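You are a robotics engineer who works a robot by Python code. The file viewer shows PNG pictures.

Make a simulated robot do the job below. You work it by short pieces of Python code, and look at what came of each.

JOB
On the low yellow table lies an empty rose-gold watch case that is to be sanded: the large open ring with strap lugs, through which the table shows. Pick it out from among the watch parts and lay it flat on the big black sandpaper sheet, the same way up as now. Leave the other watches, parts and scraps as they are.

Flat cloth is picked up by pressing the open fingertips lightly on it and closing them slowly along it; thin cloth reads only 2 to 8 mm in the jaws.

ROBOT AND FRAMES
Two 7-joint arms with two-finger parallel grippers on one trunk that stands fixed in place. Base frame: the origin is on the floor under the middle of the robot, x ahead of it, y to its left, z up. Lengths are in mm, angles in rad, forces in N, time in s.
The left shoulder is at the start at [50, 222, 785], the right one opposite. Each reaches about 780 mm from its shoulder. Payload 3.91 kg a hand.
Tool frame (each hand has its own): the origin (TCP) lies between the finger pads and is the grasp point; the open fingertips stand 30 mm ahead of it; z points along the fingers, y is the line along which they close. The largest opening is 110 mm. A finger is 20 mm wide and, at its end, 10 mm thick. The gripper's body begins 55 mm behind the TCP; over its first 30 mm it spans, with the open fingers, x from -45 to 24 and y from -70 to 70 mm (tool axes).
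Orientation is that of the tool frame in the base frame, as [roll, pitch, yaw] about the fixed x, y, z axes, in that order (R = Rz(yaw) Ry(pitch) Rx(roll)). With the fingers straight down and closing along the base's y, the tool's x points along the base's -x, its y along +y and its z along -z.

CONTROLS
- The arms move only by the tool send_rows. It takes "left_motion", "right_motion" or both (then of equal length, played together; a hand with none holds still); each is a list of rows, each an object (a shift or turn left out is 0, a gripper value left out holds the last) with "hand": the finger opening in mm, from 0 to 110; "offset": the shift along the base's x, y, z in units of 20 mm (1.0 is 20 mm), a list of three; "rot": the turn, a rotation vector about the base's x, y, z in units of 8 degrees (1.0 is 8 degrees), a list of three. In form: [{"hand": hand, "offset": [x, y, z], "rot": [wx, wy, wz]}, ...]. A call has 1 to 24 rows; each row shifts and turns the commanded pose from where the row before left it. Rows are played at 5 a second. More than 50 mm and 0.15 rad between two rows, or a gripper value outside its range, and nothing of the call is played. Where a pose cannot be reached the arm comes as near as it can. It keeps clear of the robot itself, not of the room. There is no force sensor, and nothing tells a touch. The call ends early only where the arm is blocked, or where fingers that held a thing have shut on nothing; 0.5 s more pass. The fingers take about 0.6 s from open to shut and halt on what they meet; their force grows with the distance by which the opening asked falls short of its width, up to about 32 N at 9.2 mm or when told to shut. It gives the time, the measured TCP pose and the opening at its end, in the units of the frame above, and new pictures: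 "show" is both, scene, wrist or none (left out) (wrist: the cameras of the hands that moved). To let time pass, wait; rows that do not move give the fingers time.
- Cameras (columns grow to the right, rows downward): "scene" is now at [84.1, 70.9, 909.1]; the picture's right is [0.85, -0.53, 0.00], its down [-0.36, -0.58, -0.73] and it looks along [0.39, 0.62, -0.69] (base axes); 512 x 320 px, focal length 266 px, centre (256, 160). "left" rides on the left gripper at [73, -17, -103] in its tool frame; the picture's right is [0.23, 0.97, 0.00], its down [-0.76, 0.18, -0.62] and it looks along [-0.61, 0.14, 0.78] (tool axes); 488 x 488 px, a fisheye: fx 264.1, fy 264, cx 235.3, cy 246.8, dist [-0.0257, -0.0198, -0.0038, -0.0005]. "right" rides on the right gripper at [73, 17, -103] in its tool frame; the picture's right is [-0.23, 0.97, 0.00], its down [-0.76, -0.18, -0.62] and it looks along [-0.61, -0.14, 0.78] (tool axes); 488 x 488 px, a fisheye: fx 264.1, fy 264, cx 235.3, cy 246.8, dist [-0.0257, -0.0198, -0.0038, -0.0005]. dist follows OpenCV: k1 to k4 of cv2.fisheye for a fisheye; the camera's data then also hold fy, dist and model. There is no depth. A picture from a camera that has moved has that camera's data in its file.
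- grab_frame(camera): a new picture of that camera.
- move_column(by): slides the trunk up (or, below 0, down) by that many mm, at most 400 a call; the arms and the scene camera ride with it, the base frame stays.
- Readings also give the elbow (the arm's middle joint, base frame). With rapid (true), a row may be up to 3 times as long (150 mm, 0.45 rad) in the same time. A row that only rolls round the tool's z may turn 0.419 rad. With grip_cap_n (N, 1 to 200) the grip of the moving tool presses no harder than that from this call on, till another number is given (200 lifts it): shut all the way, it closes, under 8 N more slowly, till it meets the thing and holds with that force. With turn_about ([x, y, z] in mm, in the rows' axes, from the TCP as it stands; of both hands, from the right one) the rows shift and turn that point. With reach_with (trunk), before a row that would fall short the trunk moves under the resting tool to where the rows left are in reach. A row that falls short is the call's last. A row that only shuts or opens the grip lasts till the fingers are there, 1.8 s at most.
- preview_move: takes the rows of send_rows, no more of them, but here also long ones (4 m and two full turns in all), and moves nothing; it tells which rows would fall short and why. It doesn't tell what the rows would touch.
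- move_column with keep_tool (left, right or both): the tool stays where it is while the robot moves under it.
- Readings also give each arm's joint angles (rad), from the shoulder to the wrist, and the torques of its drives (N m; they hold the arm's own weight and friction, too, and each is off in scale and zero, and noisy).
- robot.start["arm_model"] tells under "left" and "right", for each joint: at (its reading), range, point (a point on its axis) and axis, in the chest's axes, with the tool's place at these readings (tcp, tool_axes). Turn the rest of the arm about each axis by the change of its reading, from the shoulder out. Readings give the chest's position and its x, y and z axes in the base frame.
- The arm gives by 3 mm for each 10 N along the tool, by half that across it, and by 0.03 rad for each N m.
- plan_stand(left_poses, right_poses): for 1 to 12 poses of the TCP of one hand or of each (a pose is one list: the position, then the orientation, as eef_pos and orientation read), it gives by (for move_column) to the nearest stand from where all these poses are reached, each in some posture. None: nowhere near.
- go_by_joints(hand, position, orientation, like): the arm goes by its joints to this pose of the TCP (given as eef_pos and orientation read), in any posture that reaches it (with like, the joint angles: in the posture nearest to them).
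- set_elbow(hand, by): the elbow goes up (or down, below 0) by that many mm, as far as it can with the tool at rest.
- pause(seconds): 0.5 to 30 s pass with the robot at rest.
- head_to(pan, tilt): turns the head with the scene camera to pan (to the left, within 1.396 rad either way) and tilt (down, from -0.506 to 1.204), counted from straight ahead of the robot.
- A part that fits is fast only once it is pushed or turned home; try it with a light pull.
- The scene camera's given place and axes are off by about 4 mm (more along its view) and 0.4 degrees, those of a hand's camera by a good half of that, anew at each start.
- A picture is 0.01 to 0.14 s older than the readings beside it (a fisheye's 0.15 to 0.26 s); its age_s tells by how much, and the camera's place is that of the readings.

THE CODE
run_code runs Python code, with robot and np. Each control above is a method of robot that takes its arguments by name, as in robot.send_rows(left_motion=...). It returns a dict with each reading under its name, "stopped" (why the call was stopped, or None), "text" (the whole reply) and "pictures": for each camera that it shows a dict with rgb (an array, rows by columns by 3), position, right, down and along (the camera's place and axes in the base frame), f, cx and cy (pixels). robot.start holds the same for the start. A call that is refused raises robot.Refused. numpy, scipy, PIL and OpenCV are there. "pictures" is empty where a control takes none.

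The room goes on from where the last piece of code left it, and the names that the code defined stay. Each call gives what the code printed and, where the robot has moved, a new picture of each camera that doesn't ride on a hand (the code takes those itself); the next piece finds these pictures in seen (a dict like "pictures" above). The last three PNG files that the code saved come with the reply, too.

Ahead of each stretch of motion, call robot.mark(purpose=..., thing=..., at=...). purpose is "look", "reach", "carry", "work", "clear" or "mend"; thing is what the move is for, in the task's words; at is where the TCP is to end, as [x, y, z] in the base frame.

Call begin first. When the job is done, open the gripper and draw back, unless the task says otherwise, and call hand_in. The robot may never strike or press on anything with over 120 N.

Request:
begin()

```text
The code runs in /workdir/runs/start0.
time_s: 0.0
left_eef_pos: [279.3, 291.1, 565.9]
left_orientation: [-3.141, -0.002, -3.141]
left_opening: 110.2
left_joint angles: [0.161, 1.049, -0.103, 2.431, 1.272, -2.002, 0.864]
left_joint torques: [4.88, 6.93, 4.41, 1.62, -0.1, 0.08, 0.11]
left_elbow: [93.8, 477.6, 638.8]
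right_eef_pos: [278.1, 19.5, 573.0]
right_orientation: [3.141, 0.0, 3.141]
right_opening: 110.0
right_joint angles: [1.066, 0.131, -1.243, 2.07, 1.216, -2.011, 1.775]
right_joint torques: [7.35, -1.06, 4.24, 1.06, -0.09, 0.07, -0.01]
right_elbow: [315.1, -241.8, 645.7]
trunk travel left (down, up): [-27.0, 456.0]
chest position: [-0.8, -0.3, 785.4]
chest axes: [[1.0, -0.0002, 0.0], [0.0002, 1.0, 0.0], [0.0, 0.0, 1.0]]
head pan, tilt: [1.014, 0.756]
at 0 s; pictures: scene
```

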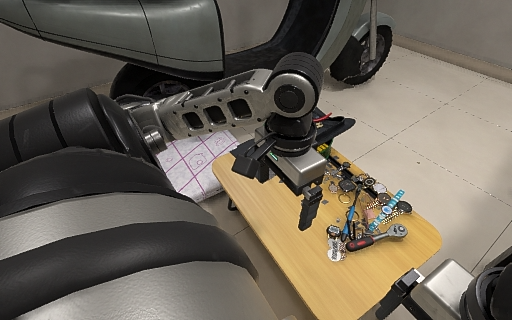

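```python
from PIL import Image
import cv2
def save(p,name,s=2):
    im=Image.fromarray(p['rgb']); im=im.resize((im.width*s,im.height*s),Image.LANCZOS); im.save(name)
P={}
for c in ['scene','left','right']:
    r=robot.grab_frame(camera=c)
    P[c]=r['pictures'][c]
    print(c,{k:v for k,v in P[c].items() if k!='rgb'})
    save(P[c],c+'.png',3 if c=='scene' else 2)
print(r['text'])
print(robot.start['arm_model'])
```

```text
scene {'position': array([ 84.1,  70.9, 909.1]), 'right': array([ 0.8489, -0.5286,  0.    ]), 'down': array([-0.3622, -0.5817, -0.7283]), 'along': array([ 0.385 ,  0.6183, -0.6852]), 'f': 265.7, 'cx': 256.0, 'cy': 160.0, 'age_s': 0.024}
left {'position': array([205.7, 273.4, 667.2]), 'right': array([-2.269e-01,  9.739e-01, -4.000e-04]), 'down': array([0.7611, 0.1776, 0.6239]), 'along': array([ 0.6077,  0.1413, -0.7815]), 'f': 264.1, 'cx': 235.3, 'cy': 246.8, 'fy': 264.0, 'dist': array([-0.0257, -0.0198, -0.0038, -0.0005]), 'model': 'fisheye', 'age_s': 0.213}
right {'position': array([206.1,  36.2, 676.5]), 'right': array([ 2.270e-01,  9.739e-01, -4.000e-04]), 'down': array([ 0.762 , -0.1774,  0.6229]), 'along': array([ 0.6065, -0.1417, -0.7824]), 'f': 264.1, 'cx': 235.3, 'cy': 246.8, 'fy': 264.0, 'dist': array([-0.0257, -0.0198, -0.0038, -0.0005]), 'model': 'fisheye', 'age_s': 0.196}
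taken
{'left': {'at': [0.1604, 1.04982, -0.10332, 2.43055, 1.27217, -2.00224, 0.86376], 'range': [[-1.15192, 2.96706], [-0.40143, 2.56563], [-2.56563, 2.56563], [0.03491, 2.51327], [-2.86234, 2.86234], [-2.00713, 2.00713], [-3.00197, 3.00197]], 'point': [[50.0, 157.8, 0.0], [50.0, 222.2, 0.0], [57.1, 299.7, -43.9], [93.6, 479.3, -144.8], [164.1, 426.2, -111.6], [279.6, 291.0, -29.7], [279.6, 291.0, -84.7]], 'axis': [[0.0, -1.0, 0.0], [0.9872, 0.0, 0.1597], [-0.0795, -0.8673, 0.4914], [0.0358, -0.4951, -0.8681], [-0.59, 0.6906, -0.4183], [-0.7604, -0.6495, 0.0001], [0.0, 0.0001, 1.0]], 'slides': [False, False, False, False, False, False, False], 'tcp': [279.6, 290.9, -219.7], 'tool_axes': [[-1.0, 0.0001, 0.0], [0.0001, 1.0, -0.0001], [0.0, -0.0001, -1.0]]}, 'right': {'at': [1.06709, 0.13055, -1.24215, 2.06961, 1.21684, -2.0101, 1.775], 'range': [[-1.15192, 2.96706], [-0.40143, 2.56563], [-2.56563, 2.56563], [0.03491, 2.51327], [-2.86234, 2.86234], [-2.00713, 2.00713], [-3.00197, 3.00197]], 'point': [[50.0, -157.8, 0.0], [50.0, -222.2, 0.0], [127.5, -233.9, -42.7], [313.7, -242.2, -138.0], [314.5, -153.8, -105.1], [278.5, 19.8, -21.8], [278.5, 19.7, -76.8]], 'axis': [[0.0, -1.0, 0.0], [-0.4827, 0.0, -0.8758], [0.8684, -0.1301, -0.4786], [0.4201, -0.32, 0.8492], [-0.1839, 0.8863, 0.4249], [0.9792, 0.203, 0.0003], [0.0004, -0.0003, -1.0]], 'slides': [False, False, False, False, False, False, False], 'tcp': [278.6, 19.7, -211.8], 'tool_axes': [[-1.0, -0.0003, -0.0004], [-0.0003, 1.0, -0.0003], [0.0004, -0.0003, -1.0]]}}
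at 0 s; pictures: scene.png, left.png, right.png
```

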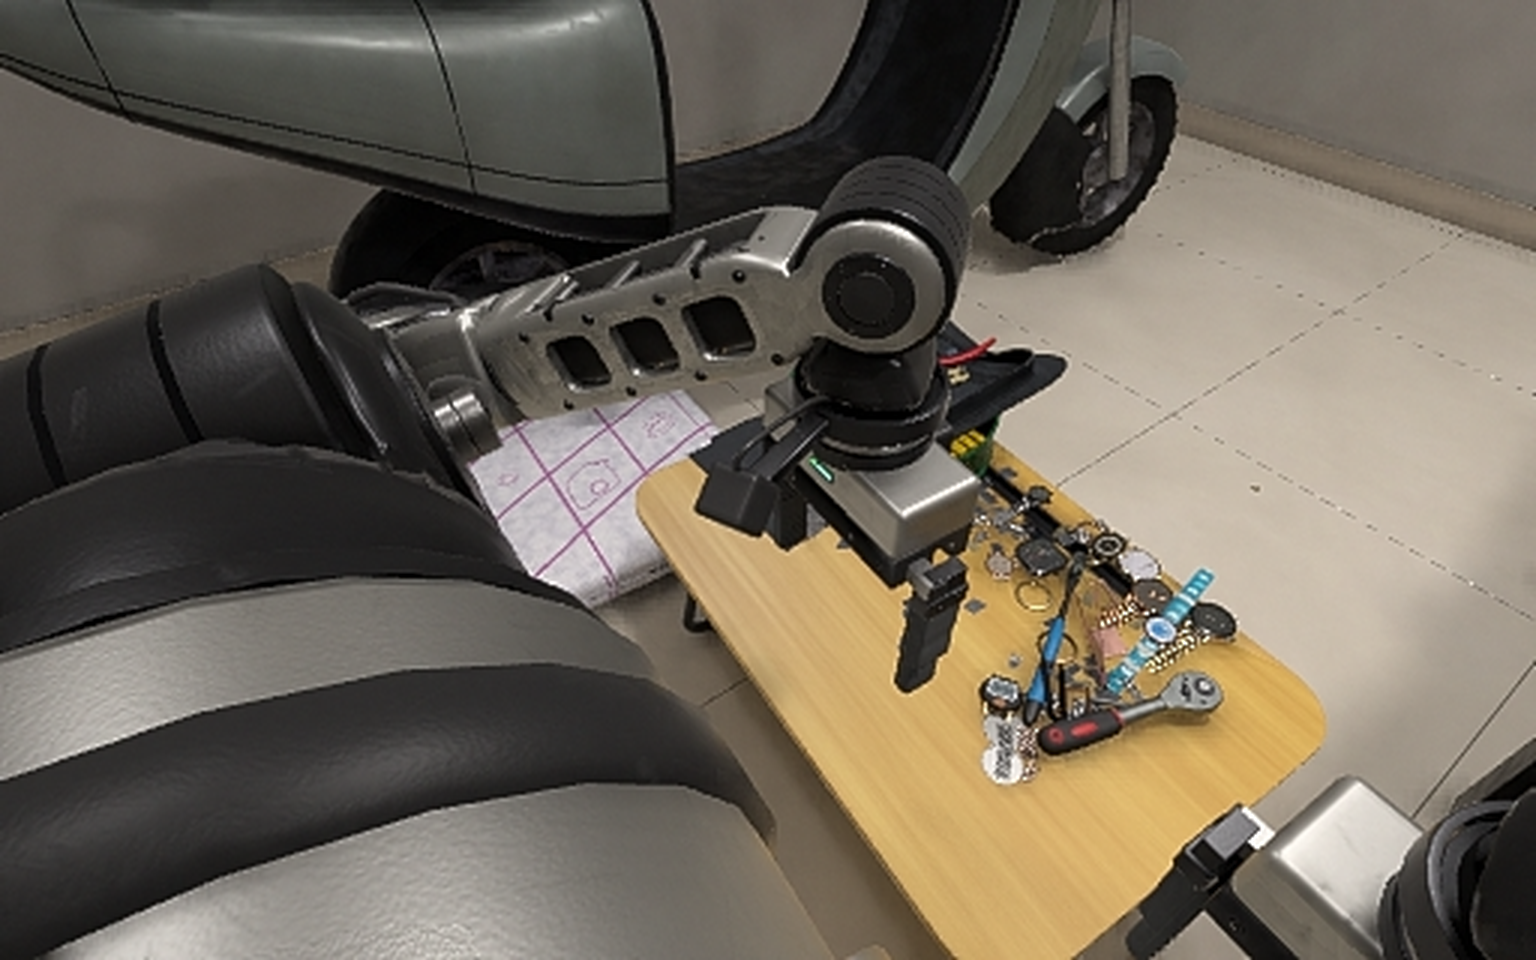

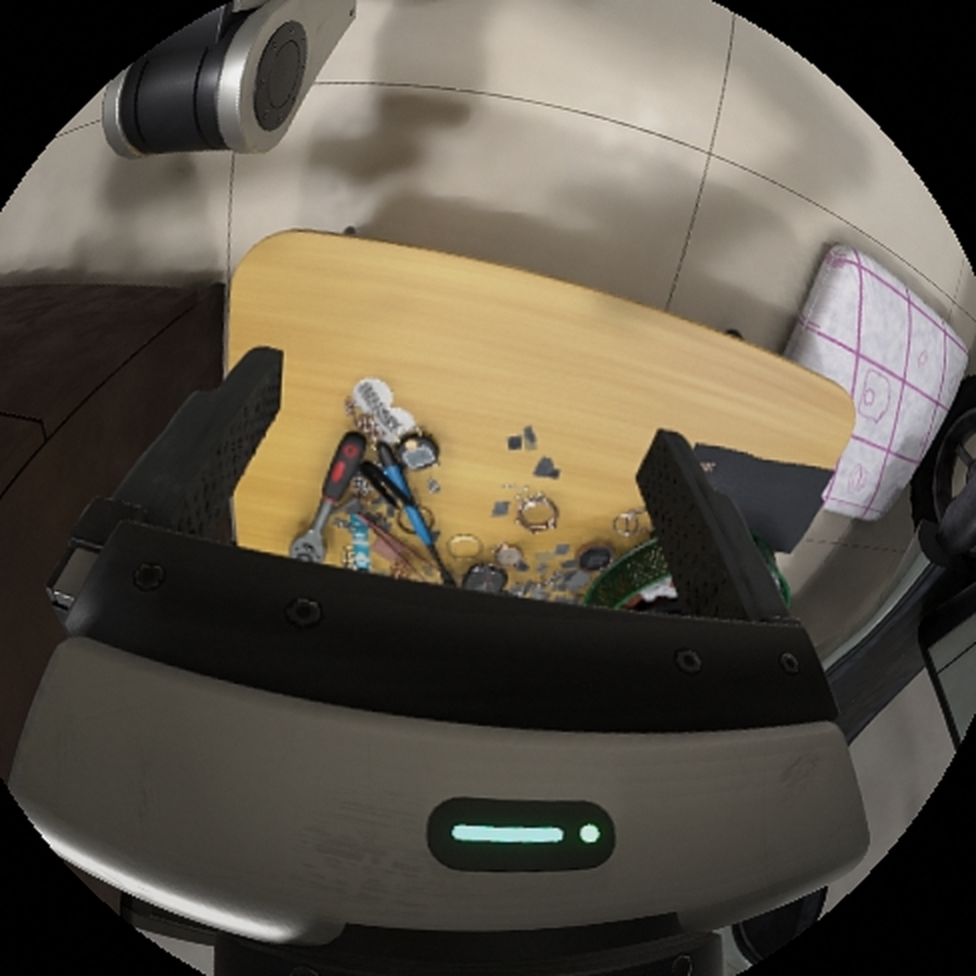

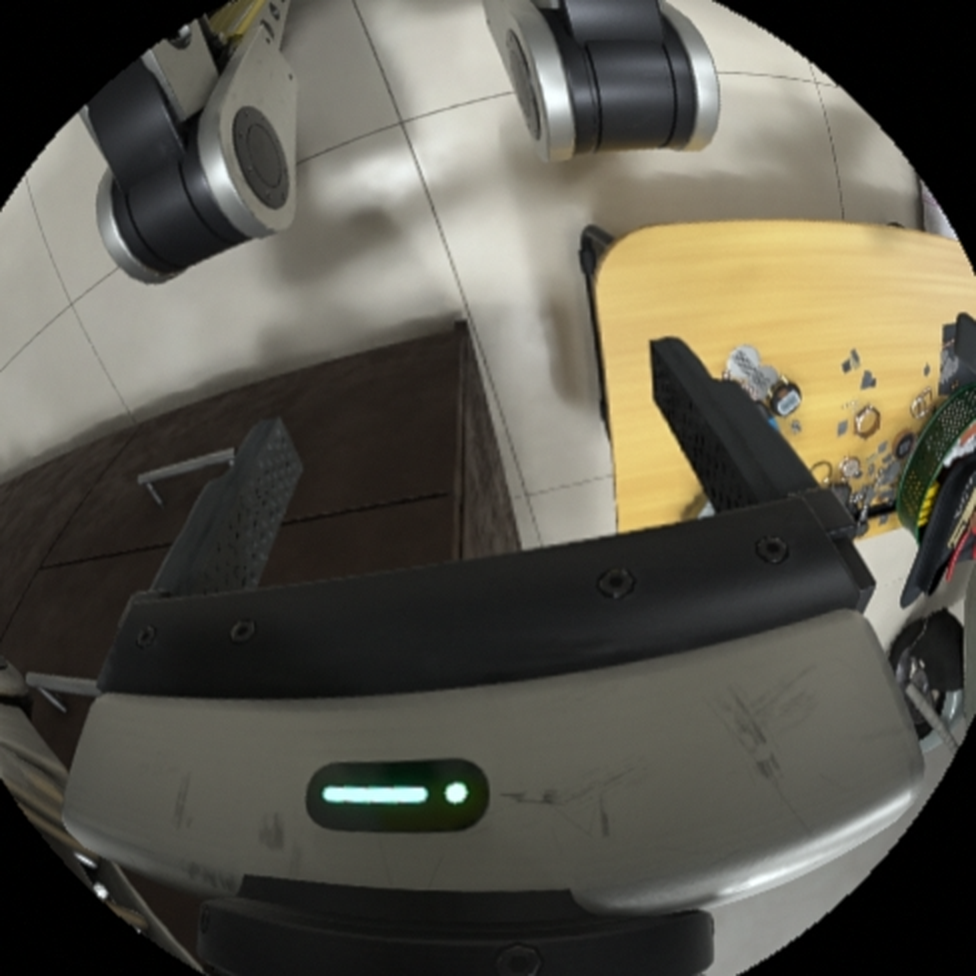

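```python
def crop(p,box,name,s=8):
    im=Image.fromarray(p['rgb']).crop(box); im=im.resize((im.width*s,im.height*s),Image.BICUBIC); im.save(name)
crop(P['left'],(210,195,350,305),'a.png',9)
crop(P['right'],(380,150,488,280),'b.png',9)
crop(P['scene'],(210,110,450,290),'c.png',6)
def ray(p,u,v):
    if p.get('model')=='fisheye':
        K=np.array([[p['f'],0,p['cx']],[0,p['fy'],p['cy']],[0,0,1.]])
        x,y=cv2.fisheye.undistortPoints(np.array([[[u,v]]],float),K,np.array(p['dist'],float))[0,0]
    else:
        x=(u-p['cx'])/p['f']; y=(v-p['cy'])/p['f']
    d=x*p['right']+y*p['down']+p['along']
    return np.array(p['position'],float),d/np.linalg.norm(d)
def onz(p,u,v,z):
    o,d=ray(p,u,v); return o+d*(z-o[2])/d[2]
def tri(*obs):
    A=np.zeros((3,3));b=np.zeros(3);rs=[]
    for p,u,v in obs:
        o,d=ray(p,u,v); M=np.eye(3)-np.outer(d,d); A+=M;b+=M@o;rs.append((o,M))
    X=np.linalg.solve(A,b)
    return X.round(1),[round(float(np.linalg.norm(M@(X-o))),1) for o,M in rs]
def proj(p,X):
    X=np.atleast_2d(np.array(X,float))-p['position']
    c=np.stack([X@p['right'],X@p['down'],X@p['along']],1)
    if p.get('model')=='fisheye':
        r=np.hypot(c[:,0],c[:,1]); th=np.arctan2(r,c[:,2]); k=p['dist']
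        td=th*(1+k[0]*th**2+k[1]*th**4+k[2]*th**6+k[3]*th**8)
        return np.stack([p['cx']+p['f']*td*c[:,0]/r,p['cy']+p['fy']*td*c[:,1]/r],1)
    return np.stack([p['cx']+p['f']*c[:,0]/c[:,2],p['cy']+p['f']*c[:,1]/c[:,2]],1)
print(tri((P['left'],268.5,256),(P['right'],433,210.5)))
```

```text
(array([518. , 413.2, 274.3]), [0.8, 0.8])
at 0 s; pictures: a.png, b.png, c.png
```

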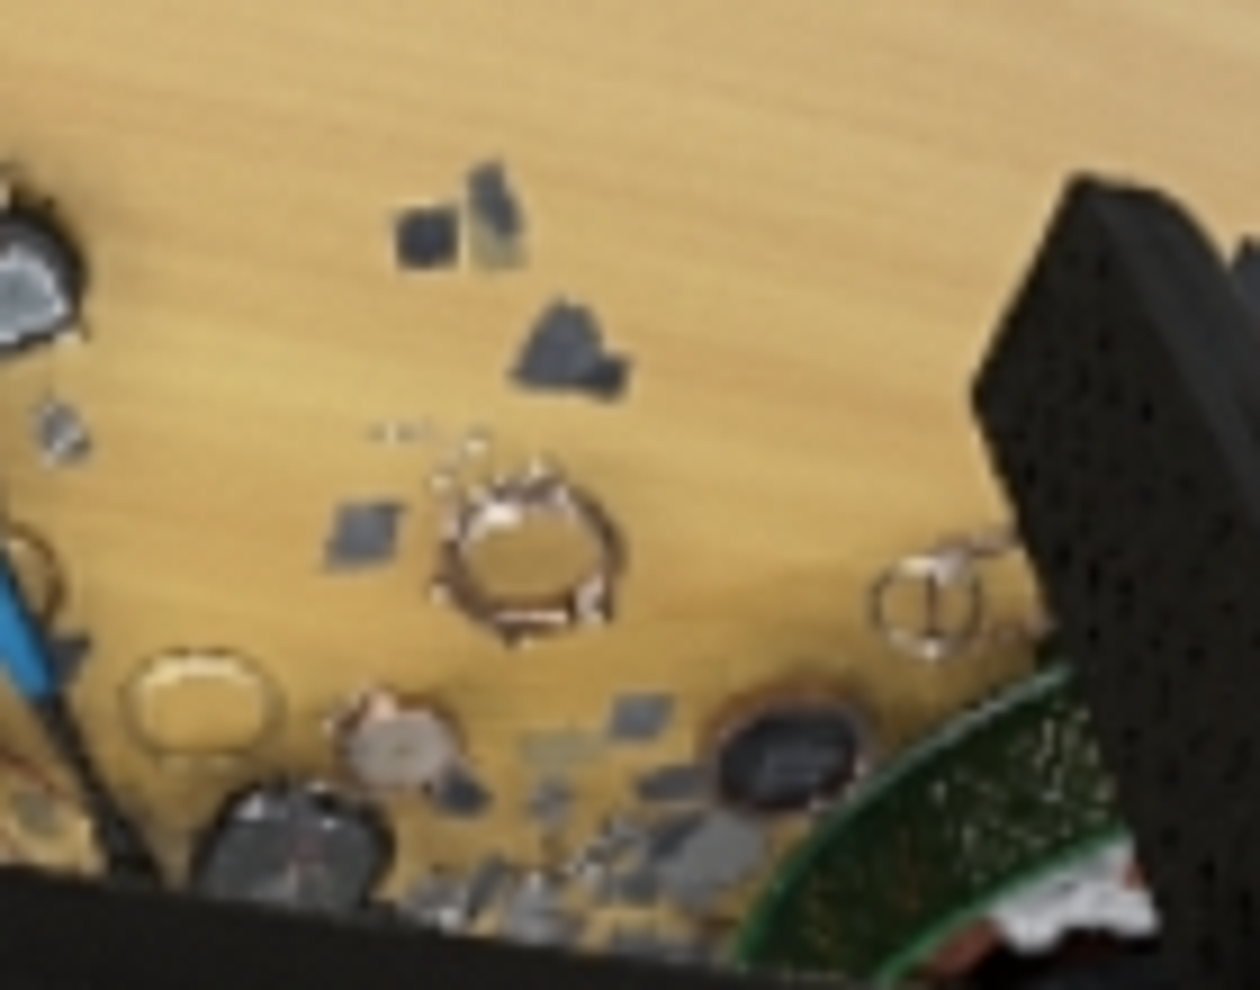

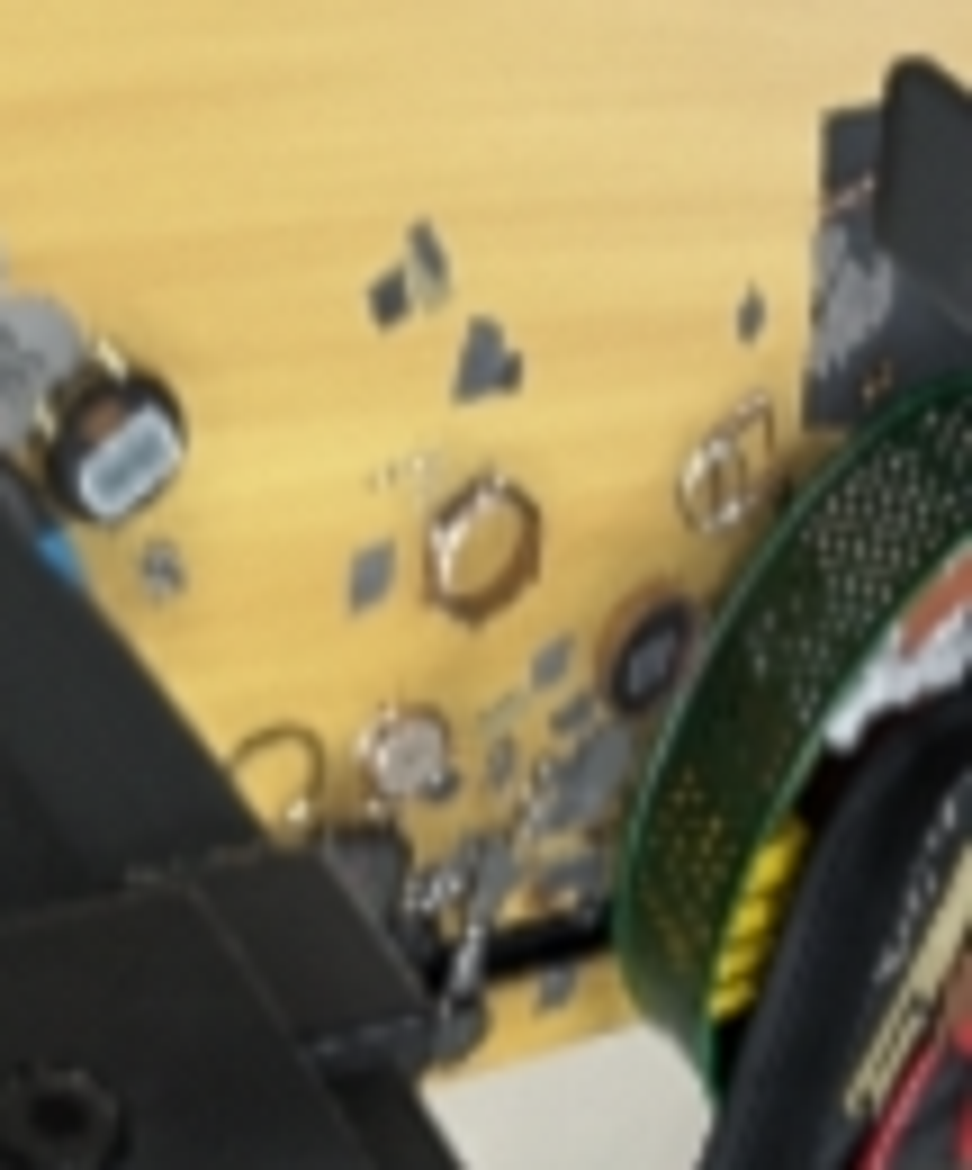

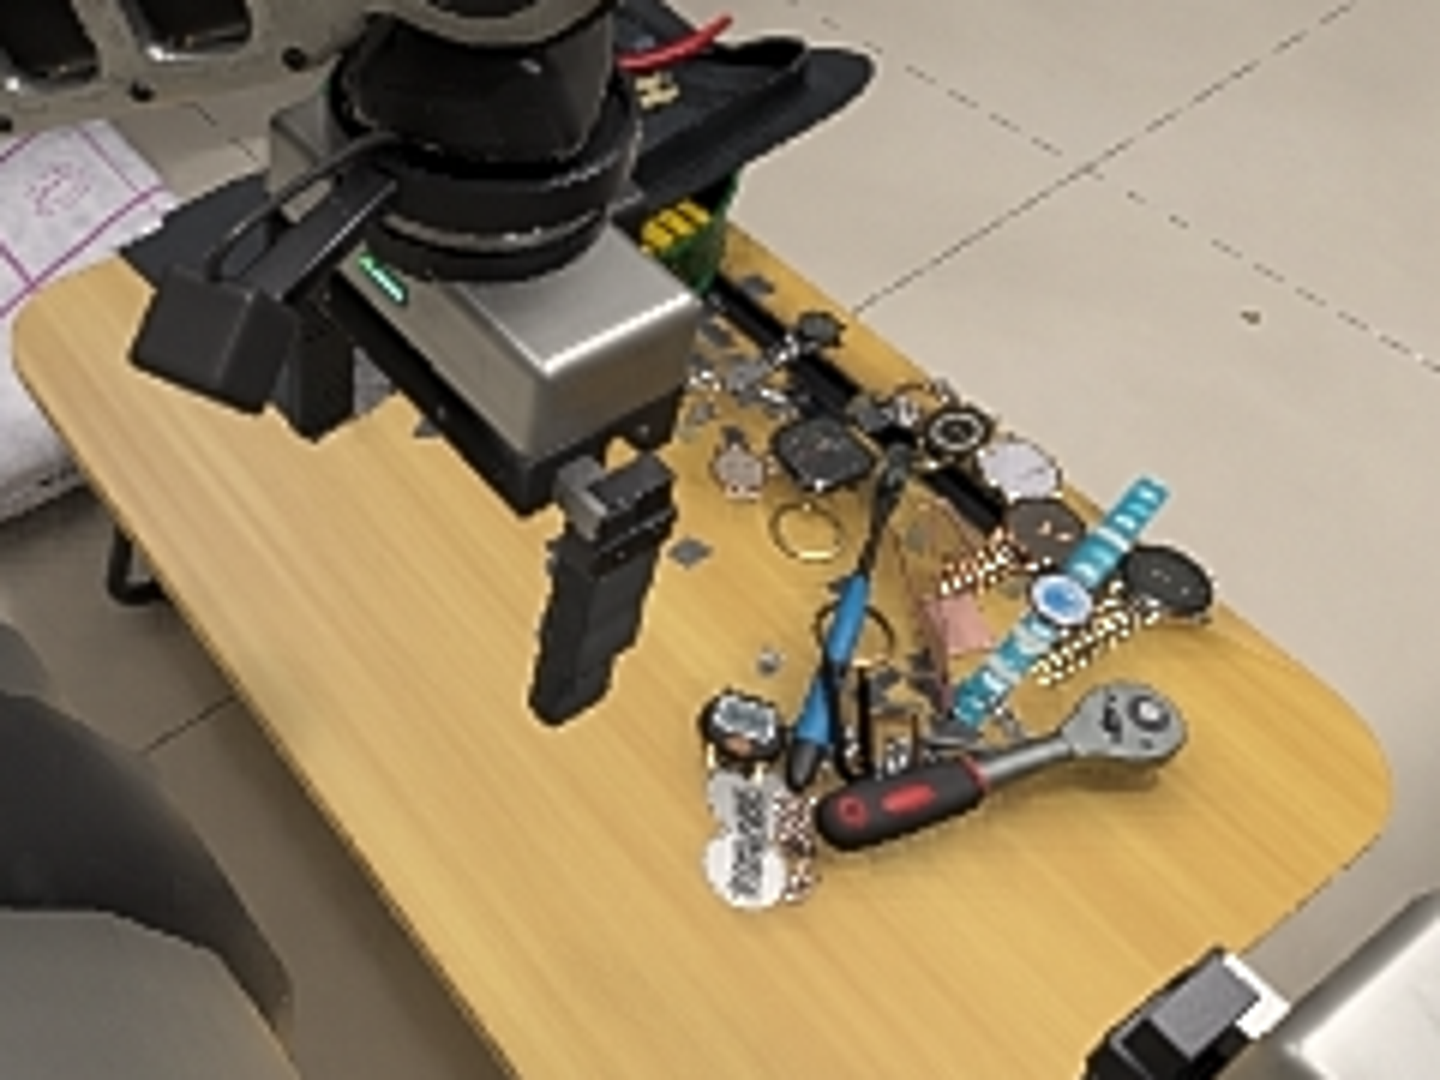

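```python
L=lambda X,Y:(P['left'],210+X/9-.5,195+Y/9-.5)
R_=lambda X,Y:(P['right'],380+X/9-.5,150+Y/9-.5)
S=lambda X,Y:(P['scene'],210+X/6,110+Y/6)
print('sq',tri(L(427,238),R_(390,297)))
print('rh',tri(L(364,535),R_(372,575)),tri(L(364,535),R_(372,575),S(689,551)),tri(L(364,535),S(689,551)))
print('rh2',tri(L(640,717),R_(551,663)))
print('heart',tri(L(565,352),R_(482,360)))
print('small watch',tri(L(402,747),R_(408,755),S(738,466)))
print('case',tri(L(532,557),R_(482,549)))
def ortho(p,z,x0,x1,y0,y1,s=2,name=None,grid=50):
    xs=np.arange(x1,x0,-1/s); ys=np.arange(y1,y0,-1/s)
    Y,X=np.meshgrid(ys,xs)
    uv=proj(p,np.stack([X.ravel(),Y.ravel(),np.full(X.size,z)],1)).astype(np.float32)
    if p.get('model')!='fisheye': uv-=.5
    im=cv2.remap(np.ascontiguousarray(p['rgb']),uv[:,0].reshape(X.shape),uv[:,1].reshape(X.shape),cv2.INTER_CUBIC)
    if grid:
        ov=im.copy()
        for x in range(int(np.ceil(x0/grid)*grid),int(x1),grid):
            r=int((x1-x)*s); cv2.line(ov,(0,r),(im.shape[1],r),(0,255,255),1); cv2.putText(ov,str(x),(2,r-2),0,.45,(255,0,0),1);cv2.putText(im,str(x),(2,r-2),0,.45,(255,0,0),1)
        for y in range(int(np.ceil(y0/grid)*grid),int(y1),grid):
            c=int((y1-y)*s); cv2.line(ov,(c,0),(c,im.shape[0]),(0,255,255),1); cv2.putText(ov,str(y),(c+2,12),0,.45,(255,0,0),1);cv2.putText(im,str(y),(c+2,12),0,.45,(255,0,0),1)
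        im=cv2.addWeighted(im,.7,ov,.3,0)
    if name: Image.fromarray(im).save(name)
    return im
for c in P: ortho(P[c],268,220,760,80,820,1.7,'o_'+c+'.png')
```

```text
sq (array([444.9, 368.7, 272.7]), [1.2, 1.2])
rh (array([521.6, 376.4, 272.8]), [1.3, 1.3]) (array([520.7, 377.7, 273.3]), [2.2, 1.9, 3.2]) (array([506. , 371. , 293.8]), [0.4, 0.4])
rh2 (array([563. , 455.5, 270.7]), [1.2, 1.2])
heart (array([465.6, 404.4, 271.6]), [1.3, 1.3])
small watch (array([578.9, 403.3, 275.9]), [2.8, 2.5, 4.3])
case (array([518.5, 413.6, 274.3]), [1.1, 1.1])
at 0 s; pictures: o_scene.png, o_left.png, o_right.png
```

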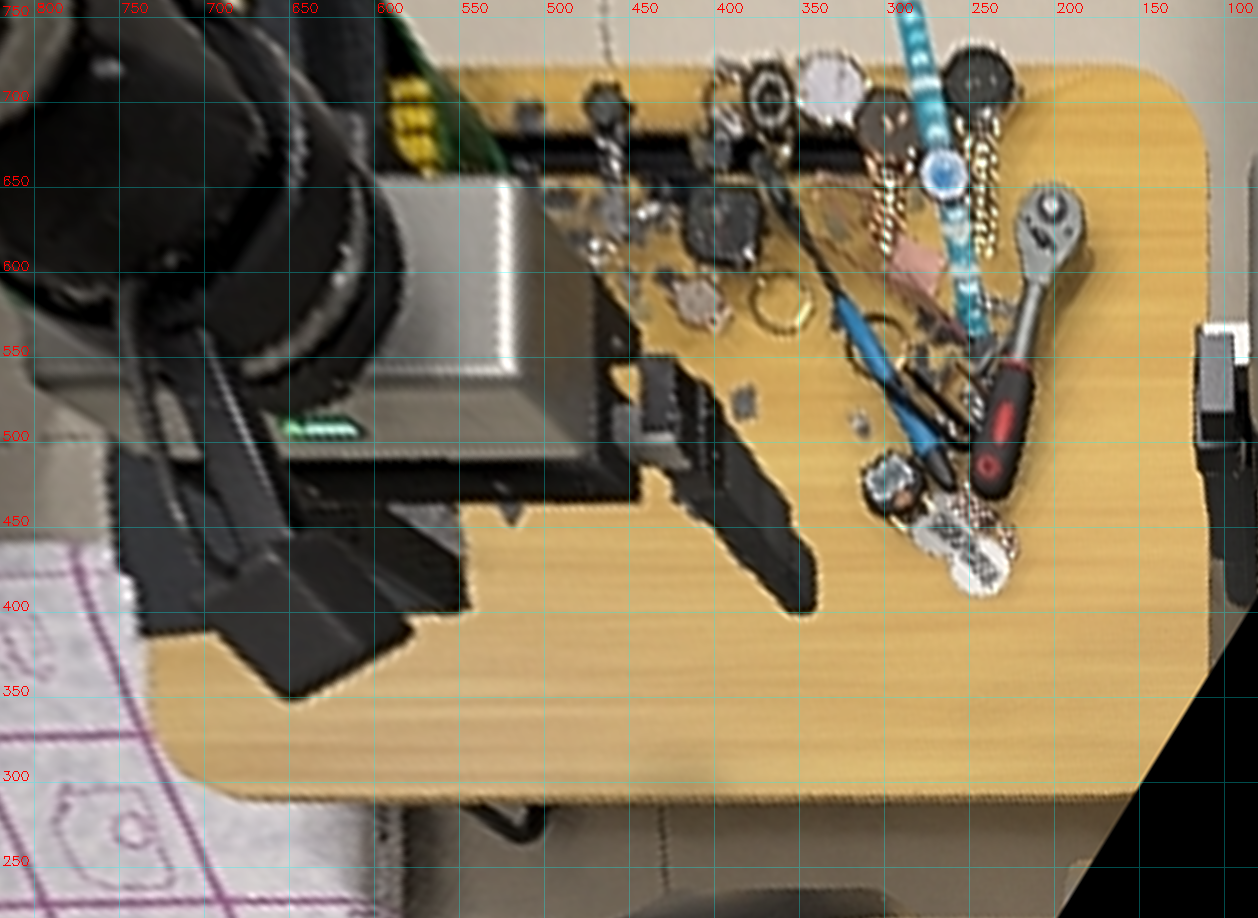

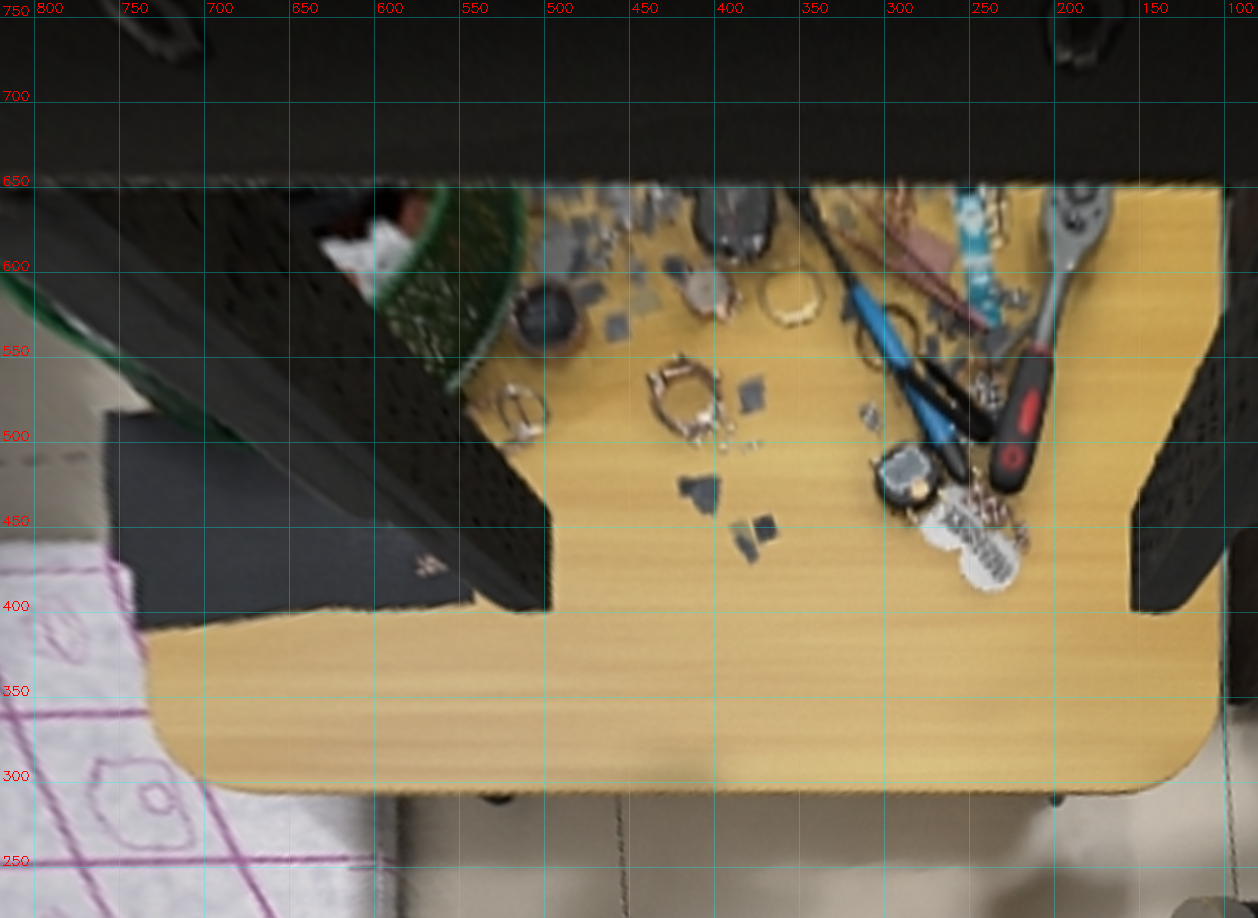

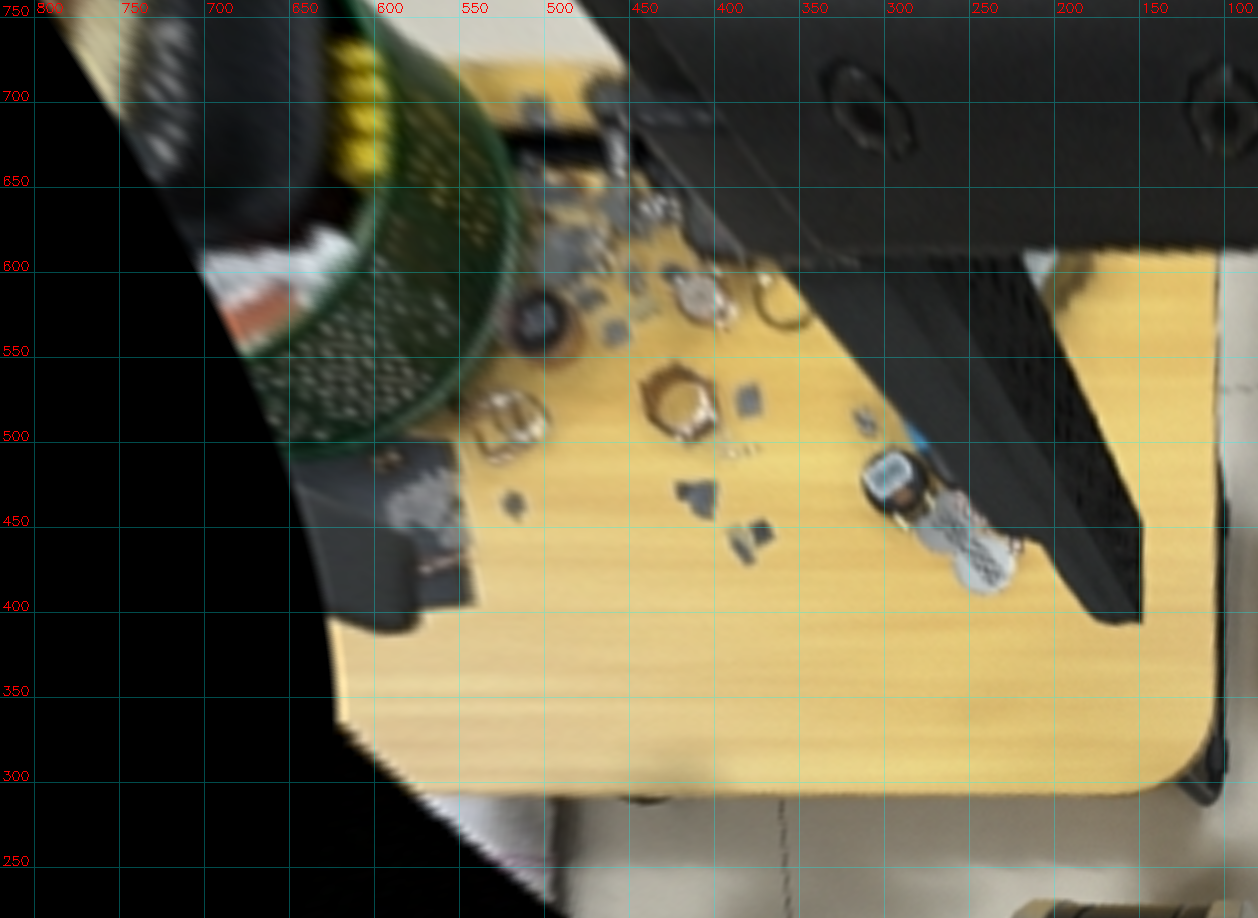

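```python
from scipy.spatial.transform import Rotation as Ro
def Rt(yaw,tilt):
    R0=np.array([[-1,0,0],[0,1,0],[0,0,-1.]])
    return Ro.from_euler('z',yaw,degrees=True)*Ro.from_euler('y',-tilt,degrees=True)*Ro.from_matrix(R0)
def pose(p,R): return list(map(float,p))+list(map(float,R.as_euler('xyz')))
st=robot.start
cur_p=np.array(st['left_eef_pos'],float); cur_R=Ro.from_euler('xyz',st['left_orientation'])
def longrows(ps,p=None,R=None):
    p=cur_p if p is None else p; R=cur_R if R is None else R
    rows=[]
    for q,Q in ps:
        rows.append({'offset':((np.array(q)-p)/20).tolist(),'rot':(np.degrees((Q*R.inv()).as_rotvec())/8).tolist()})
        p=np.array(q,float);R=Q
    return rows
for t in [0,15,20,25,30,35]:
    Rg=Rt(30,t); Rp=Rt(46,t)
    g=np.array([518,413,274])-Rg.apply([0,0,27]); pl=np.array([448,635,274])-Rp.apply([0,0,27])
    r=robot.plan_stand(left_poses=[pose(g,Rg),pose(pl,Rp)])
    print(t,g.round(),pl.round(),r['text'])
    r=robot.preview_move(left_motion=longrows([(g-Rg.apply([0,0,100]),Rg),(g,Rg),(g+[-20,0,60],Rg),(pl+[0,0,50],Rp),(pl,Rp)]))
    print('   ',r['text'])
```

```text
0 [518. 413. 301.] [448. 635. 301.] by: None
    left hand would fall short: row 4, 5 (row 4: the arm is stretched; short by 72.0 mm and 0.087 rad; no clear posture reaches the last pose from here; with reach_with the robot looks for a place from which the rows are in reach)
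15 [512. 410. 300.] [443. 630. 300.] by: None
    left hand would fall short: row 5 (row 5: the arm is stretched; short by 22.0 mm and 0.0 rad; no clear posture reaches the last pose from here; with reach_with the robot looks for a place from which the rows are in reach)
20 [510. 408. 299.] [442. 628. 299.] by: None
    every row is in reach
25 [508. 407. 298.] [440. 627. 298.] by: None
    every row is in reach
30 [506. 406. 297.] [439. 625. 297.] by: None
    every row is in reach
35 [505. 405. 296.] [437. 624. 296.] by: None
    every row is in reach
at 0 s; pictures: scene
```

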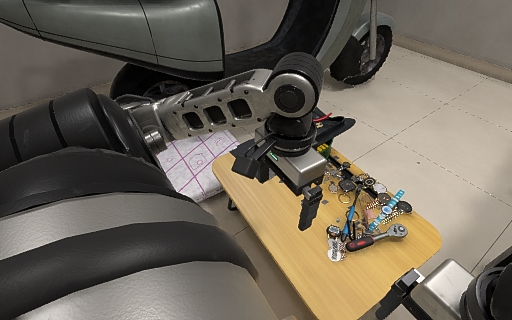

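```python
for t in [20,25,30]:
    Rg=Rt(30,t); g=np.array([518,413,274])-Rg.apply([0,0,27])
    print(t,'g',robot.plan_stand(left_poses=[pose(g,Rg)])['text'])
    for y in [620,635,650,665]:
        Rp=Rt(46,t); pl=np.array([448,y,274])-Rp.apply([0,0,27])
        r=robot.preview_move(left_motion=longrows([(g-Rg.apply([0,0,100]),Rg),(g,Rg),(g+[-20,0,60],Rg),(pl+[0,0,50],Rp),(pl,Rp)]))
        print('  ',y,robot.plan_stand(left_poses=[pose(pl,Rp)])['text'],r['text'])
print({k:v for k,v in r.items() if k!='pictures'})
```

```text
20 g by: 0.0
   620 by: None every row is in reach
   635 by: None every row is in reach
   650 by: None left hand would fall short: row 5 (row 5: the arm is stretched; short by 13.0 mm and 0.0 rad; no clear posture reaches the last pose from here; with reach_with the robot looks for a place from which the rows are in reach)
   665 by: None left hand would fall short: row 5 (row 5: the arm is stretched; short by 35.0 mm and 0.0 rad; no clear posture reaches the last pose from here; with reach_with the robot looks for a place from which the rows are in reach)
25 g by: 0.0
   620 by: None every row is in reach
   635 by: None every row is in reach
   650 by: None every row is in reach
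   665 by: None left hand would fall short: row 5 (row 5: the arm is stretched; short by 11.0 mm and 0.0 rad; no clear posture reaches the last pose from here; with reach_with the robot looks for a place from which the rows are in reach)
30 g by: 0.0
   620 by: 0.0 every row is in reach
   635 by: None every row is in reach
   650 by: None every row is in reach
   665 by: None every row is in reach
{'stopped': None, 'text': 'every row is in reach', 'every row is in reach': ''}
at 0 s; pictures: scene
```

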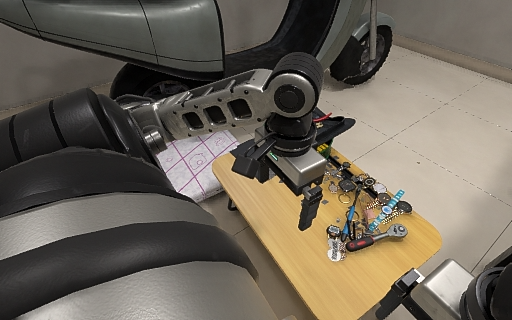

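```python
cmd_p=cur_p.copy(); cmd_R=cur_R; cmd_h=110.
def plan(q,Q,n,hand=None,via=None):
    q=np.array(q,float); rv=(Q*cmd_R.inv()).as_rotvec(); rows=[]; lp=cmd_p; ls=0
    pts=[cmd_p]+[np.array(v,float) for v in (via or [])]+[q]
    for i in range(1,n+1):
        s=(1-np.cos(np.pi*i/n))/2
        b=pts
        while len(b)>1: b=[(1-s)*b[j]+s*b[j+1] for j in range(len(b)-1)]
        row={'offset':((b[0]-lp)/20).tolist(),'rot':(np.degrees(rv*(s-ls))/8).tolist()}
        if hand is not None: row['hand']=float(cmd_h+(hand-cmd_h)*min(1,i/max(1,min(n,abs(hand-cmd_h)//5))))
        rows.append(row); lp=b[0]; ls=s
    return rows
def go(q,Q,n,hand=None,via=None,**kw):
    global cmd_p,cmd_R,cmd_h
    rows=plan(q,Q,n,hand,via)
    pv=robot.preview_move(left_motion=rows)['text']
    assert 'every row' in pv,pv
    r=robot.send_rows(left_motion=rows,**kw)
    cmd_p=np.array(q,float);cmd_R=Q
    if hand is not None: cmd_h=hand
    print(r['text']); print('cmd',cmd_p.round(1),Q.as_euler('xyz').round(3))
    return r
Rg=Rt(30,30); g=np.array([518,413,274])-Rg.apply([0,0,27])
pre=g-Rg.apply([0,0,70])+[0,0,5]
robot.mark(purpose='reach',thing='rose-gold watch case',at=g.round().tolist())
r=go(pre,Rg,14,hand=62)
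A=robot.grab_frame(camera='left')['pictures']['left']; save(A,'l.png',2)
B=robot.grab_frame(camera='right')['pictures']['right']; save(B,'r.png',2)
ortho(A,271,450,600,340,500,6,'o.png',10)
```

```text
time_s: 3.2
left_eef_pos: [476.1, 388.3, 363.7]
left_orientation: [-3.139, 0.528, -2.615]
left_opening: 61.7
left_joint angles: [0.237, 0.761, -0.485, 1.553, 0.351, -1.127, 0.983]
left_joint torques: [7.68, 6.68, 5.19, 4.27, -0.55, 0.44, 0.16]
left_elbow: [120.5, 418.3, 574.2]
right_eef_pos: [278.1, 19.5, 573.0]
right_orientation: [3.141, 0.0, 3.141]
right_opening: 110.0
right_joint angles: [1.066, 0.131, -1.244, 2.07, 1.215, -2.009, 1.775]
right_joint torques: [7.12, -1.23, 4.33, 1.09, -0.06, 0.07, 0.02]
right_elbow: [315.1, -241.8, 645.7]
left joints allow a turn about the tool's z of: [5.061, -2.618]
trunk travel left (down, up): [-27.0, 456.0]
chest position: [-0.4, 0.0, 785.2]
chest axes: [[1.0, 0.0, 0.0], [0.0, 1.0, 0.0], [0.0, 0.0, 1.0]]
head pan, tilt: [1.014, 0.756]
cmd [476.  388.8 363. ] [ 3.142  0.524 -2.618]
at 3 s; pictures: scene, l.png, r.png, o.png
```

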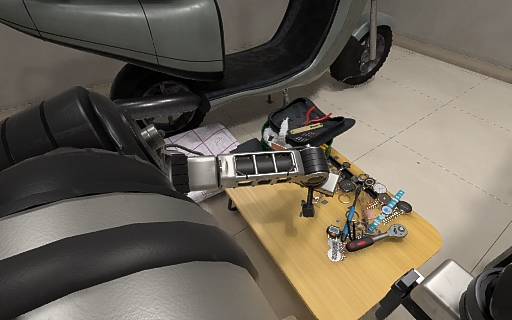

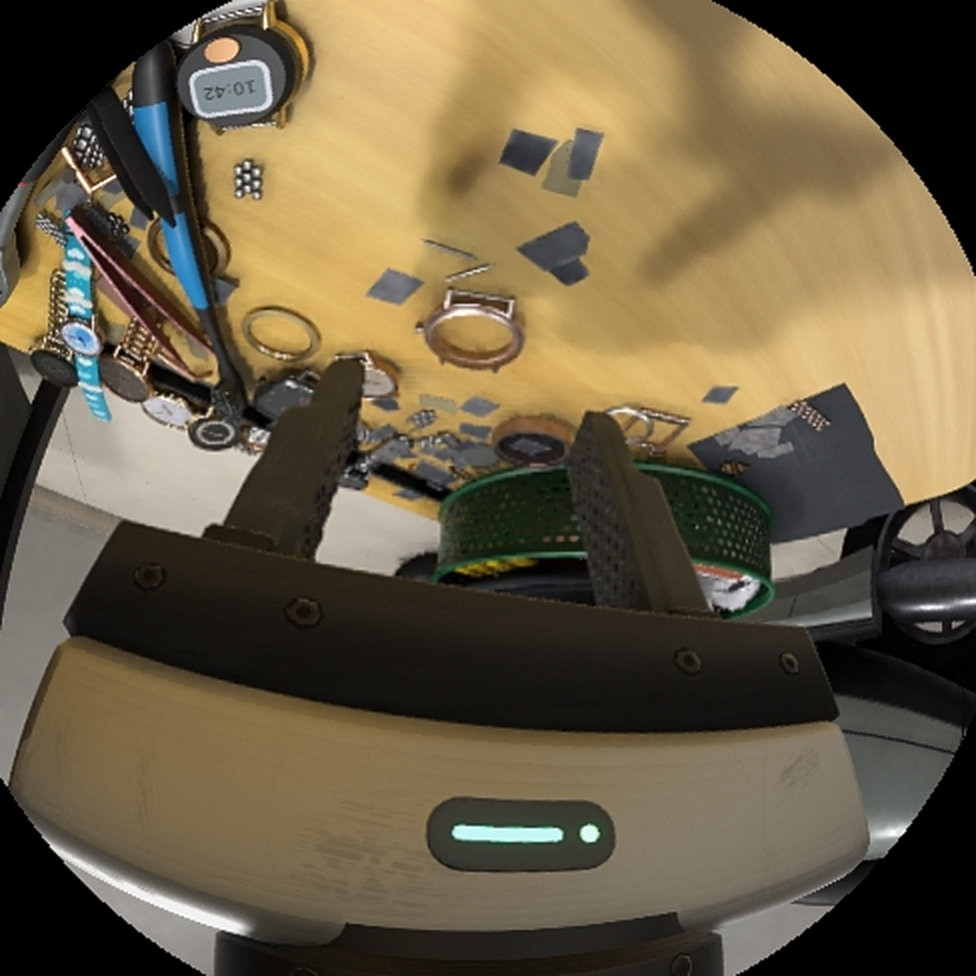

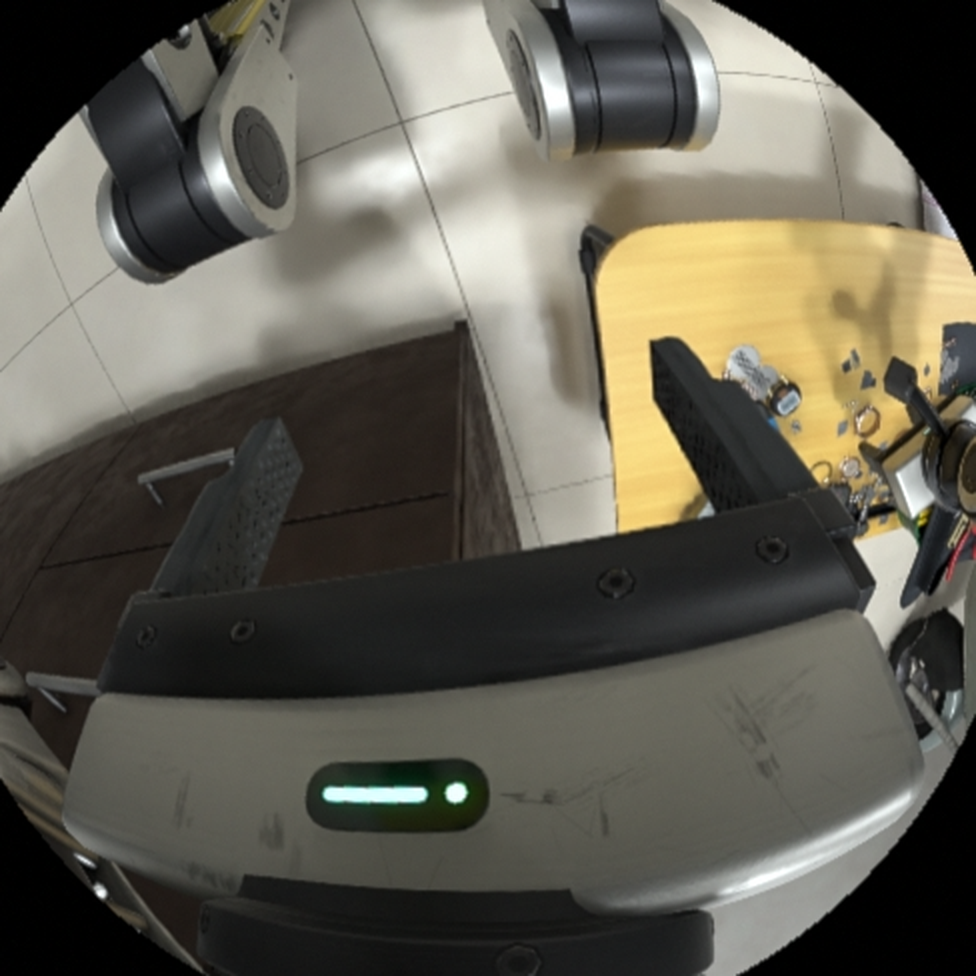

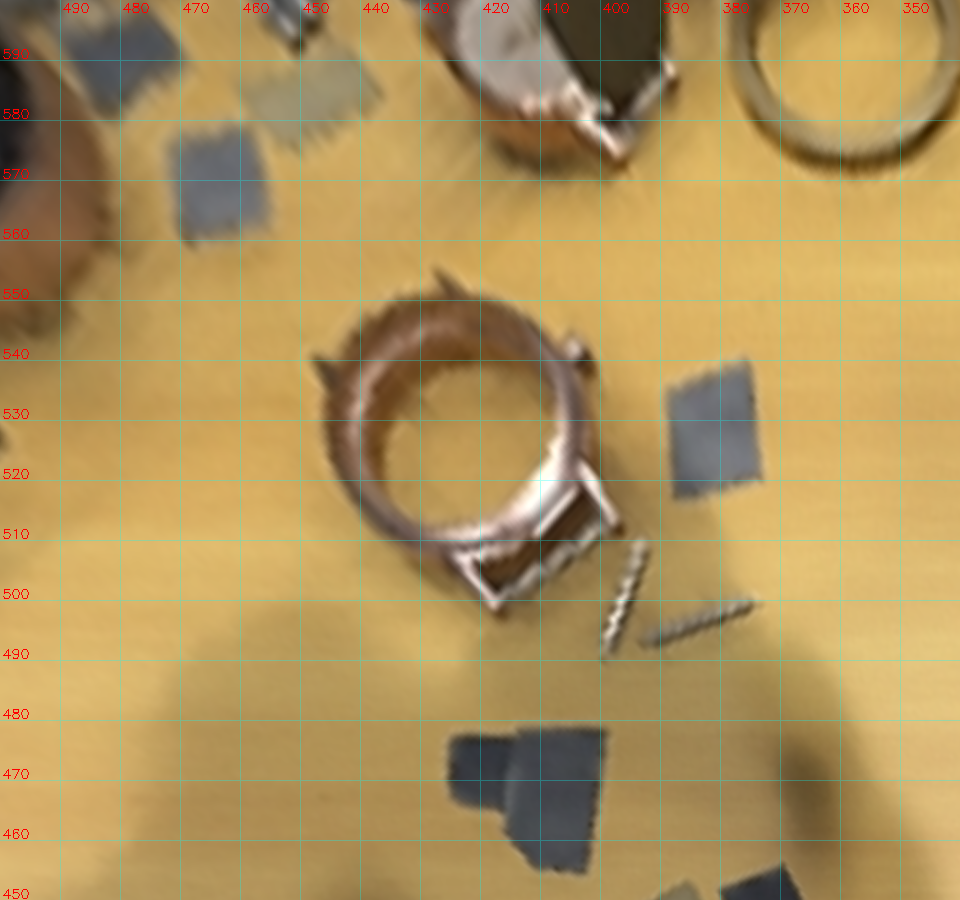

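```python
crop(A,(160,105,320,255),'a.png',7)
def blob(p,x,y,z=271,w=16,s=4):
    im=ortho(p,z,x-w,x+w,y-w,y+w,s,None,0).astype(float)
    f=im[...,0]-im[...,2]*.7
    bg=np.percentile(f,80); lo=np.percentile(f,3)
    m=(f<(bg+lo)/2).astype(np.uint8)
    n,lab,stt,cen=cv2.connectedComponentsWithStats(m)
    k=1+np.argmax(stt[1:,4]); c=cen[k]
    X=np.array([x+w-c[1]/s,y+w-c[0]/s,z])
    return X,proj(p,X)[0],stt[k,4]/s/s
feat={'sq':([449,370],[446,372],[450,374],11),'rh':([527,378],[524,380],[528,381],15),'rh2':([567,457],[564,458],[569,464],12),'heart':([470,407],[467,409],[468,411],18)}
obs={}
for k,(a,b,c,w) in feat.items():
    o=[]
    for p,q in [(P['left'],a),(P['right'],b),(A,c)]:
        X,uv,ar=blob(p,*q,w=w); o.append((p,*uv)); print(k,X.round(1),uv.round(1),round(ar))
    obs[k]=o
    print('  L0-A',tri(o[0],o[2]),'R-A',tri(o[1],o[2]),'L0-R',tri(o[0],o[1]))
ortho(A,273,380,560,500,780,4,'o.png',20)
crop(seen['scene'],(190,85,370,225),'c.png',6)
print({k:v for k,v in A.items() if k!='rgb'})
```

```text
sq [447.2 369.6 271. ] [257.1 221. ] 152
sq [444.7 370.4 271. ] [423.1 182.5] 141
sq [447.2 372.1 271. ] [262.5  75.8] 174
  L0-A (array([443. , 368.3, 279.1]), [0.8, 0.8]) R-A (array([448.3, 374. , 266.5]), [0.9, 0.9]) L0-R (array([444.5, 368.8, 273.4]), [1.1, 1.1])
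rh [524.8 377.3 271. ] [250. 254.] 246
rh [521.9 377.2 271. ] [420.8 213.6] 222
rh [527.7 381.3 271. ] [196.9 143.4] 294
  L0-A (array([509.4, 372.7, 289.6]), [0.4, 0.4]) R-A (array([525. , 379.9, 270.5]), [2.4, 2.4]) L0-R (array([522.3, 376.8, 272.3]), [1.1, 1.1])
rh2 [565.2 455.9 271. ] [280.6 274.4] 183
rh2 [562.1 455.  271. ] [440.8 223.4] 158
rh2 [569.4 463.7 271. ] [239.1 203.1] 242
  L0-A (array([552.5, 449.8, 284.5]), [0.4, 0.4]) R-A (array([558.8, 453.2, 277. ]), [3.1, 3.1]) L0-R (array([563.1, 455.3, 271.5]), [1.2, 1.2])
heart [468.6 406.4 271. ] [272.9 234.2] 382
heart [466.  406.4 271. ] [433.6 190. ] 365
heart [468.6 410.8 271. ] [279.5 126.7] 459
  L0-A (array([460.7, 402.3, 283.6]), [0.4, 0.4]) R-A (array([477.5, 421.6, 254.4]), [0.8, 0.8]) L0-R (array([466.4, 405.7, 272.4]), [1.1, 1.1])
{'position': array([384.7, 317.4, 413.5]), 'right': array([-0.6573,  0.7448, -0.1148]), 'down': array([0.2079, 0.3256, 0.9224]), 'along': array([ 0.7244,  0.5824, -0.3688]), 'f': 264.1, 'cx': 235.3, 'cy': 246.8, 'fy': 264.0, 'dist': array([-0.0257, -0.0198, -0.0038, -0.0005]), 'model': 'fisheye', 'age_s': 0.216}
at 3 s; pictures: a.png, o.png, c.png
```

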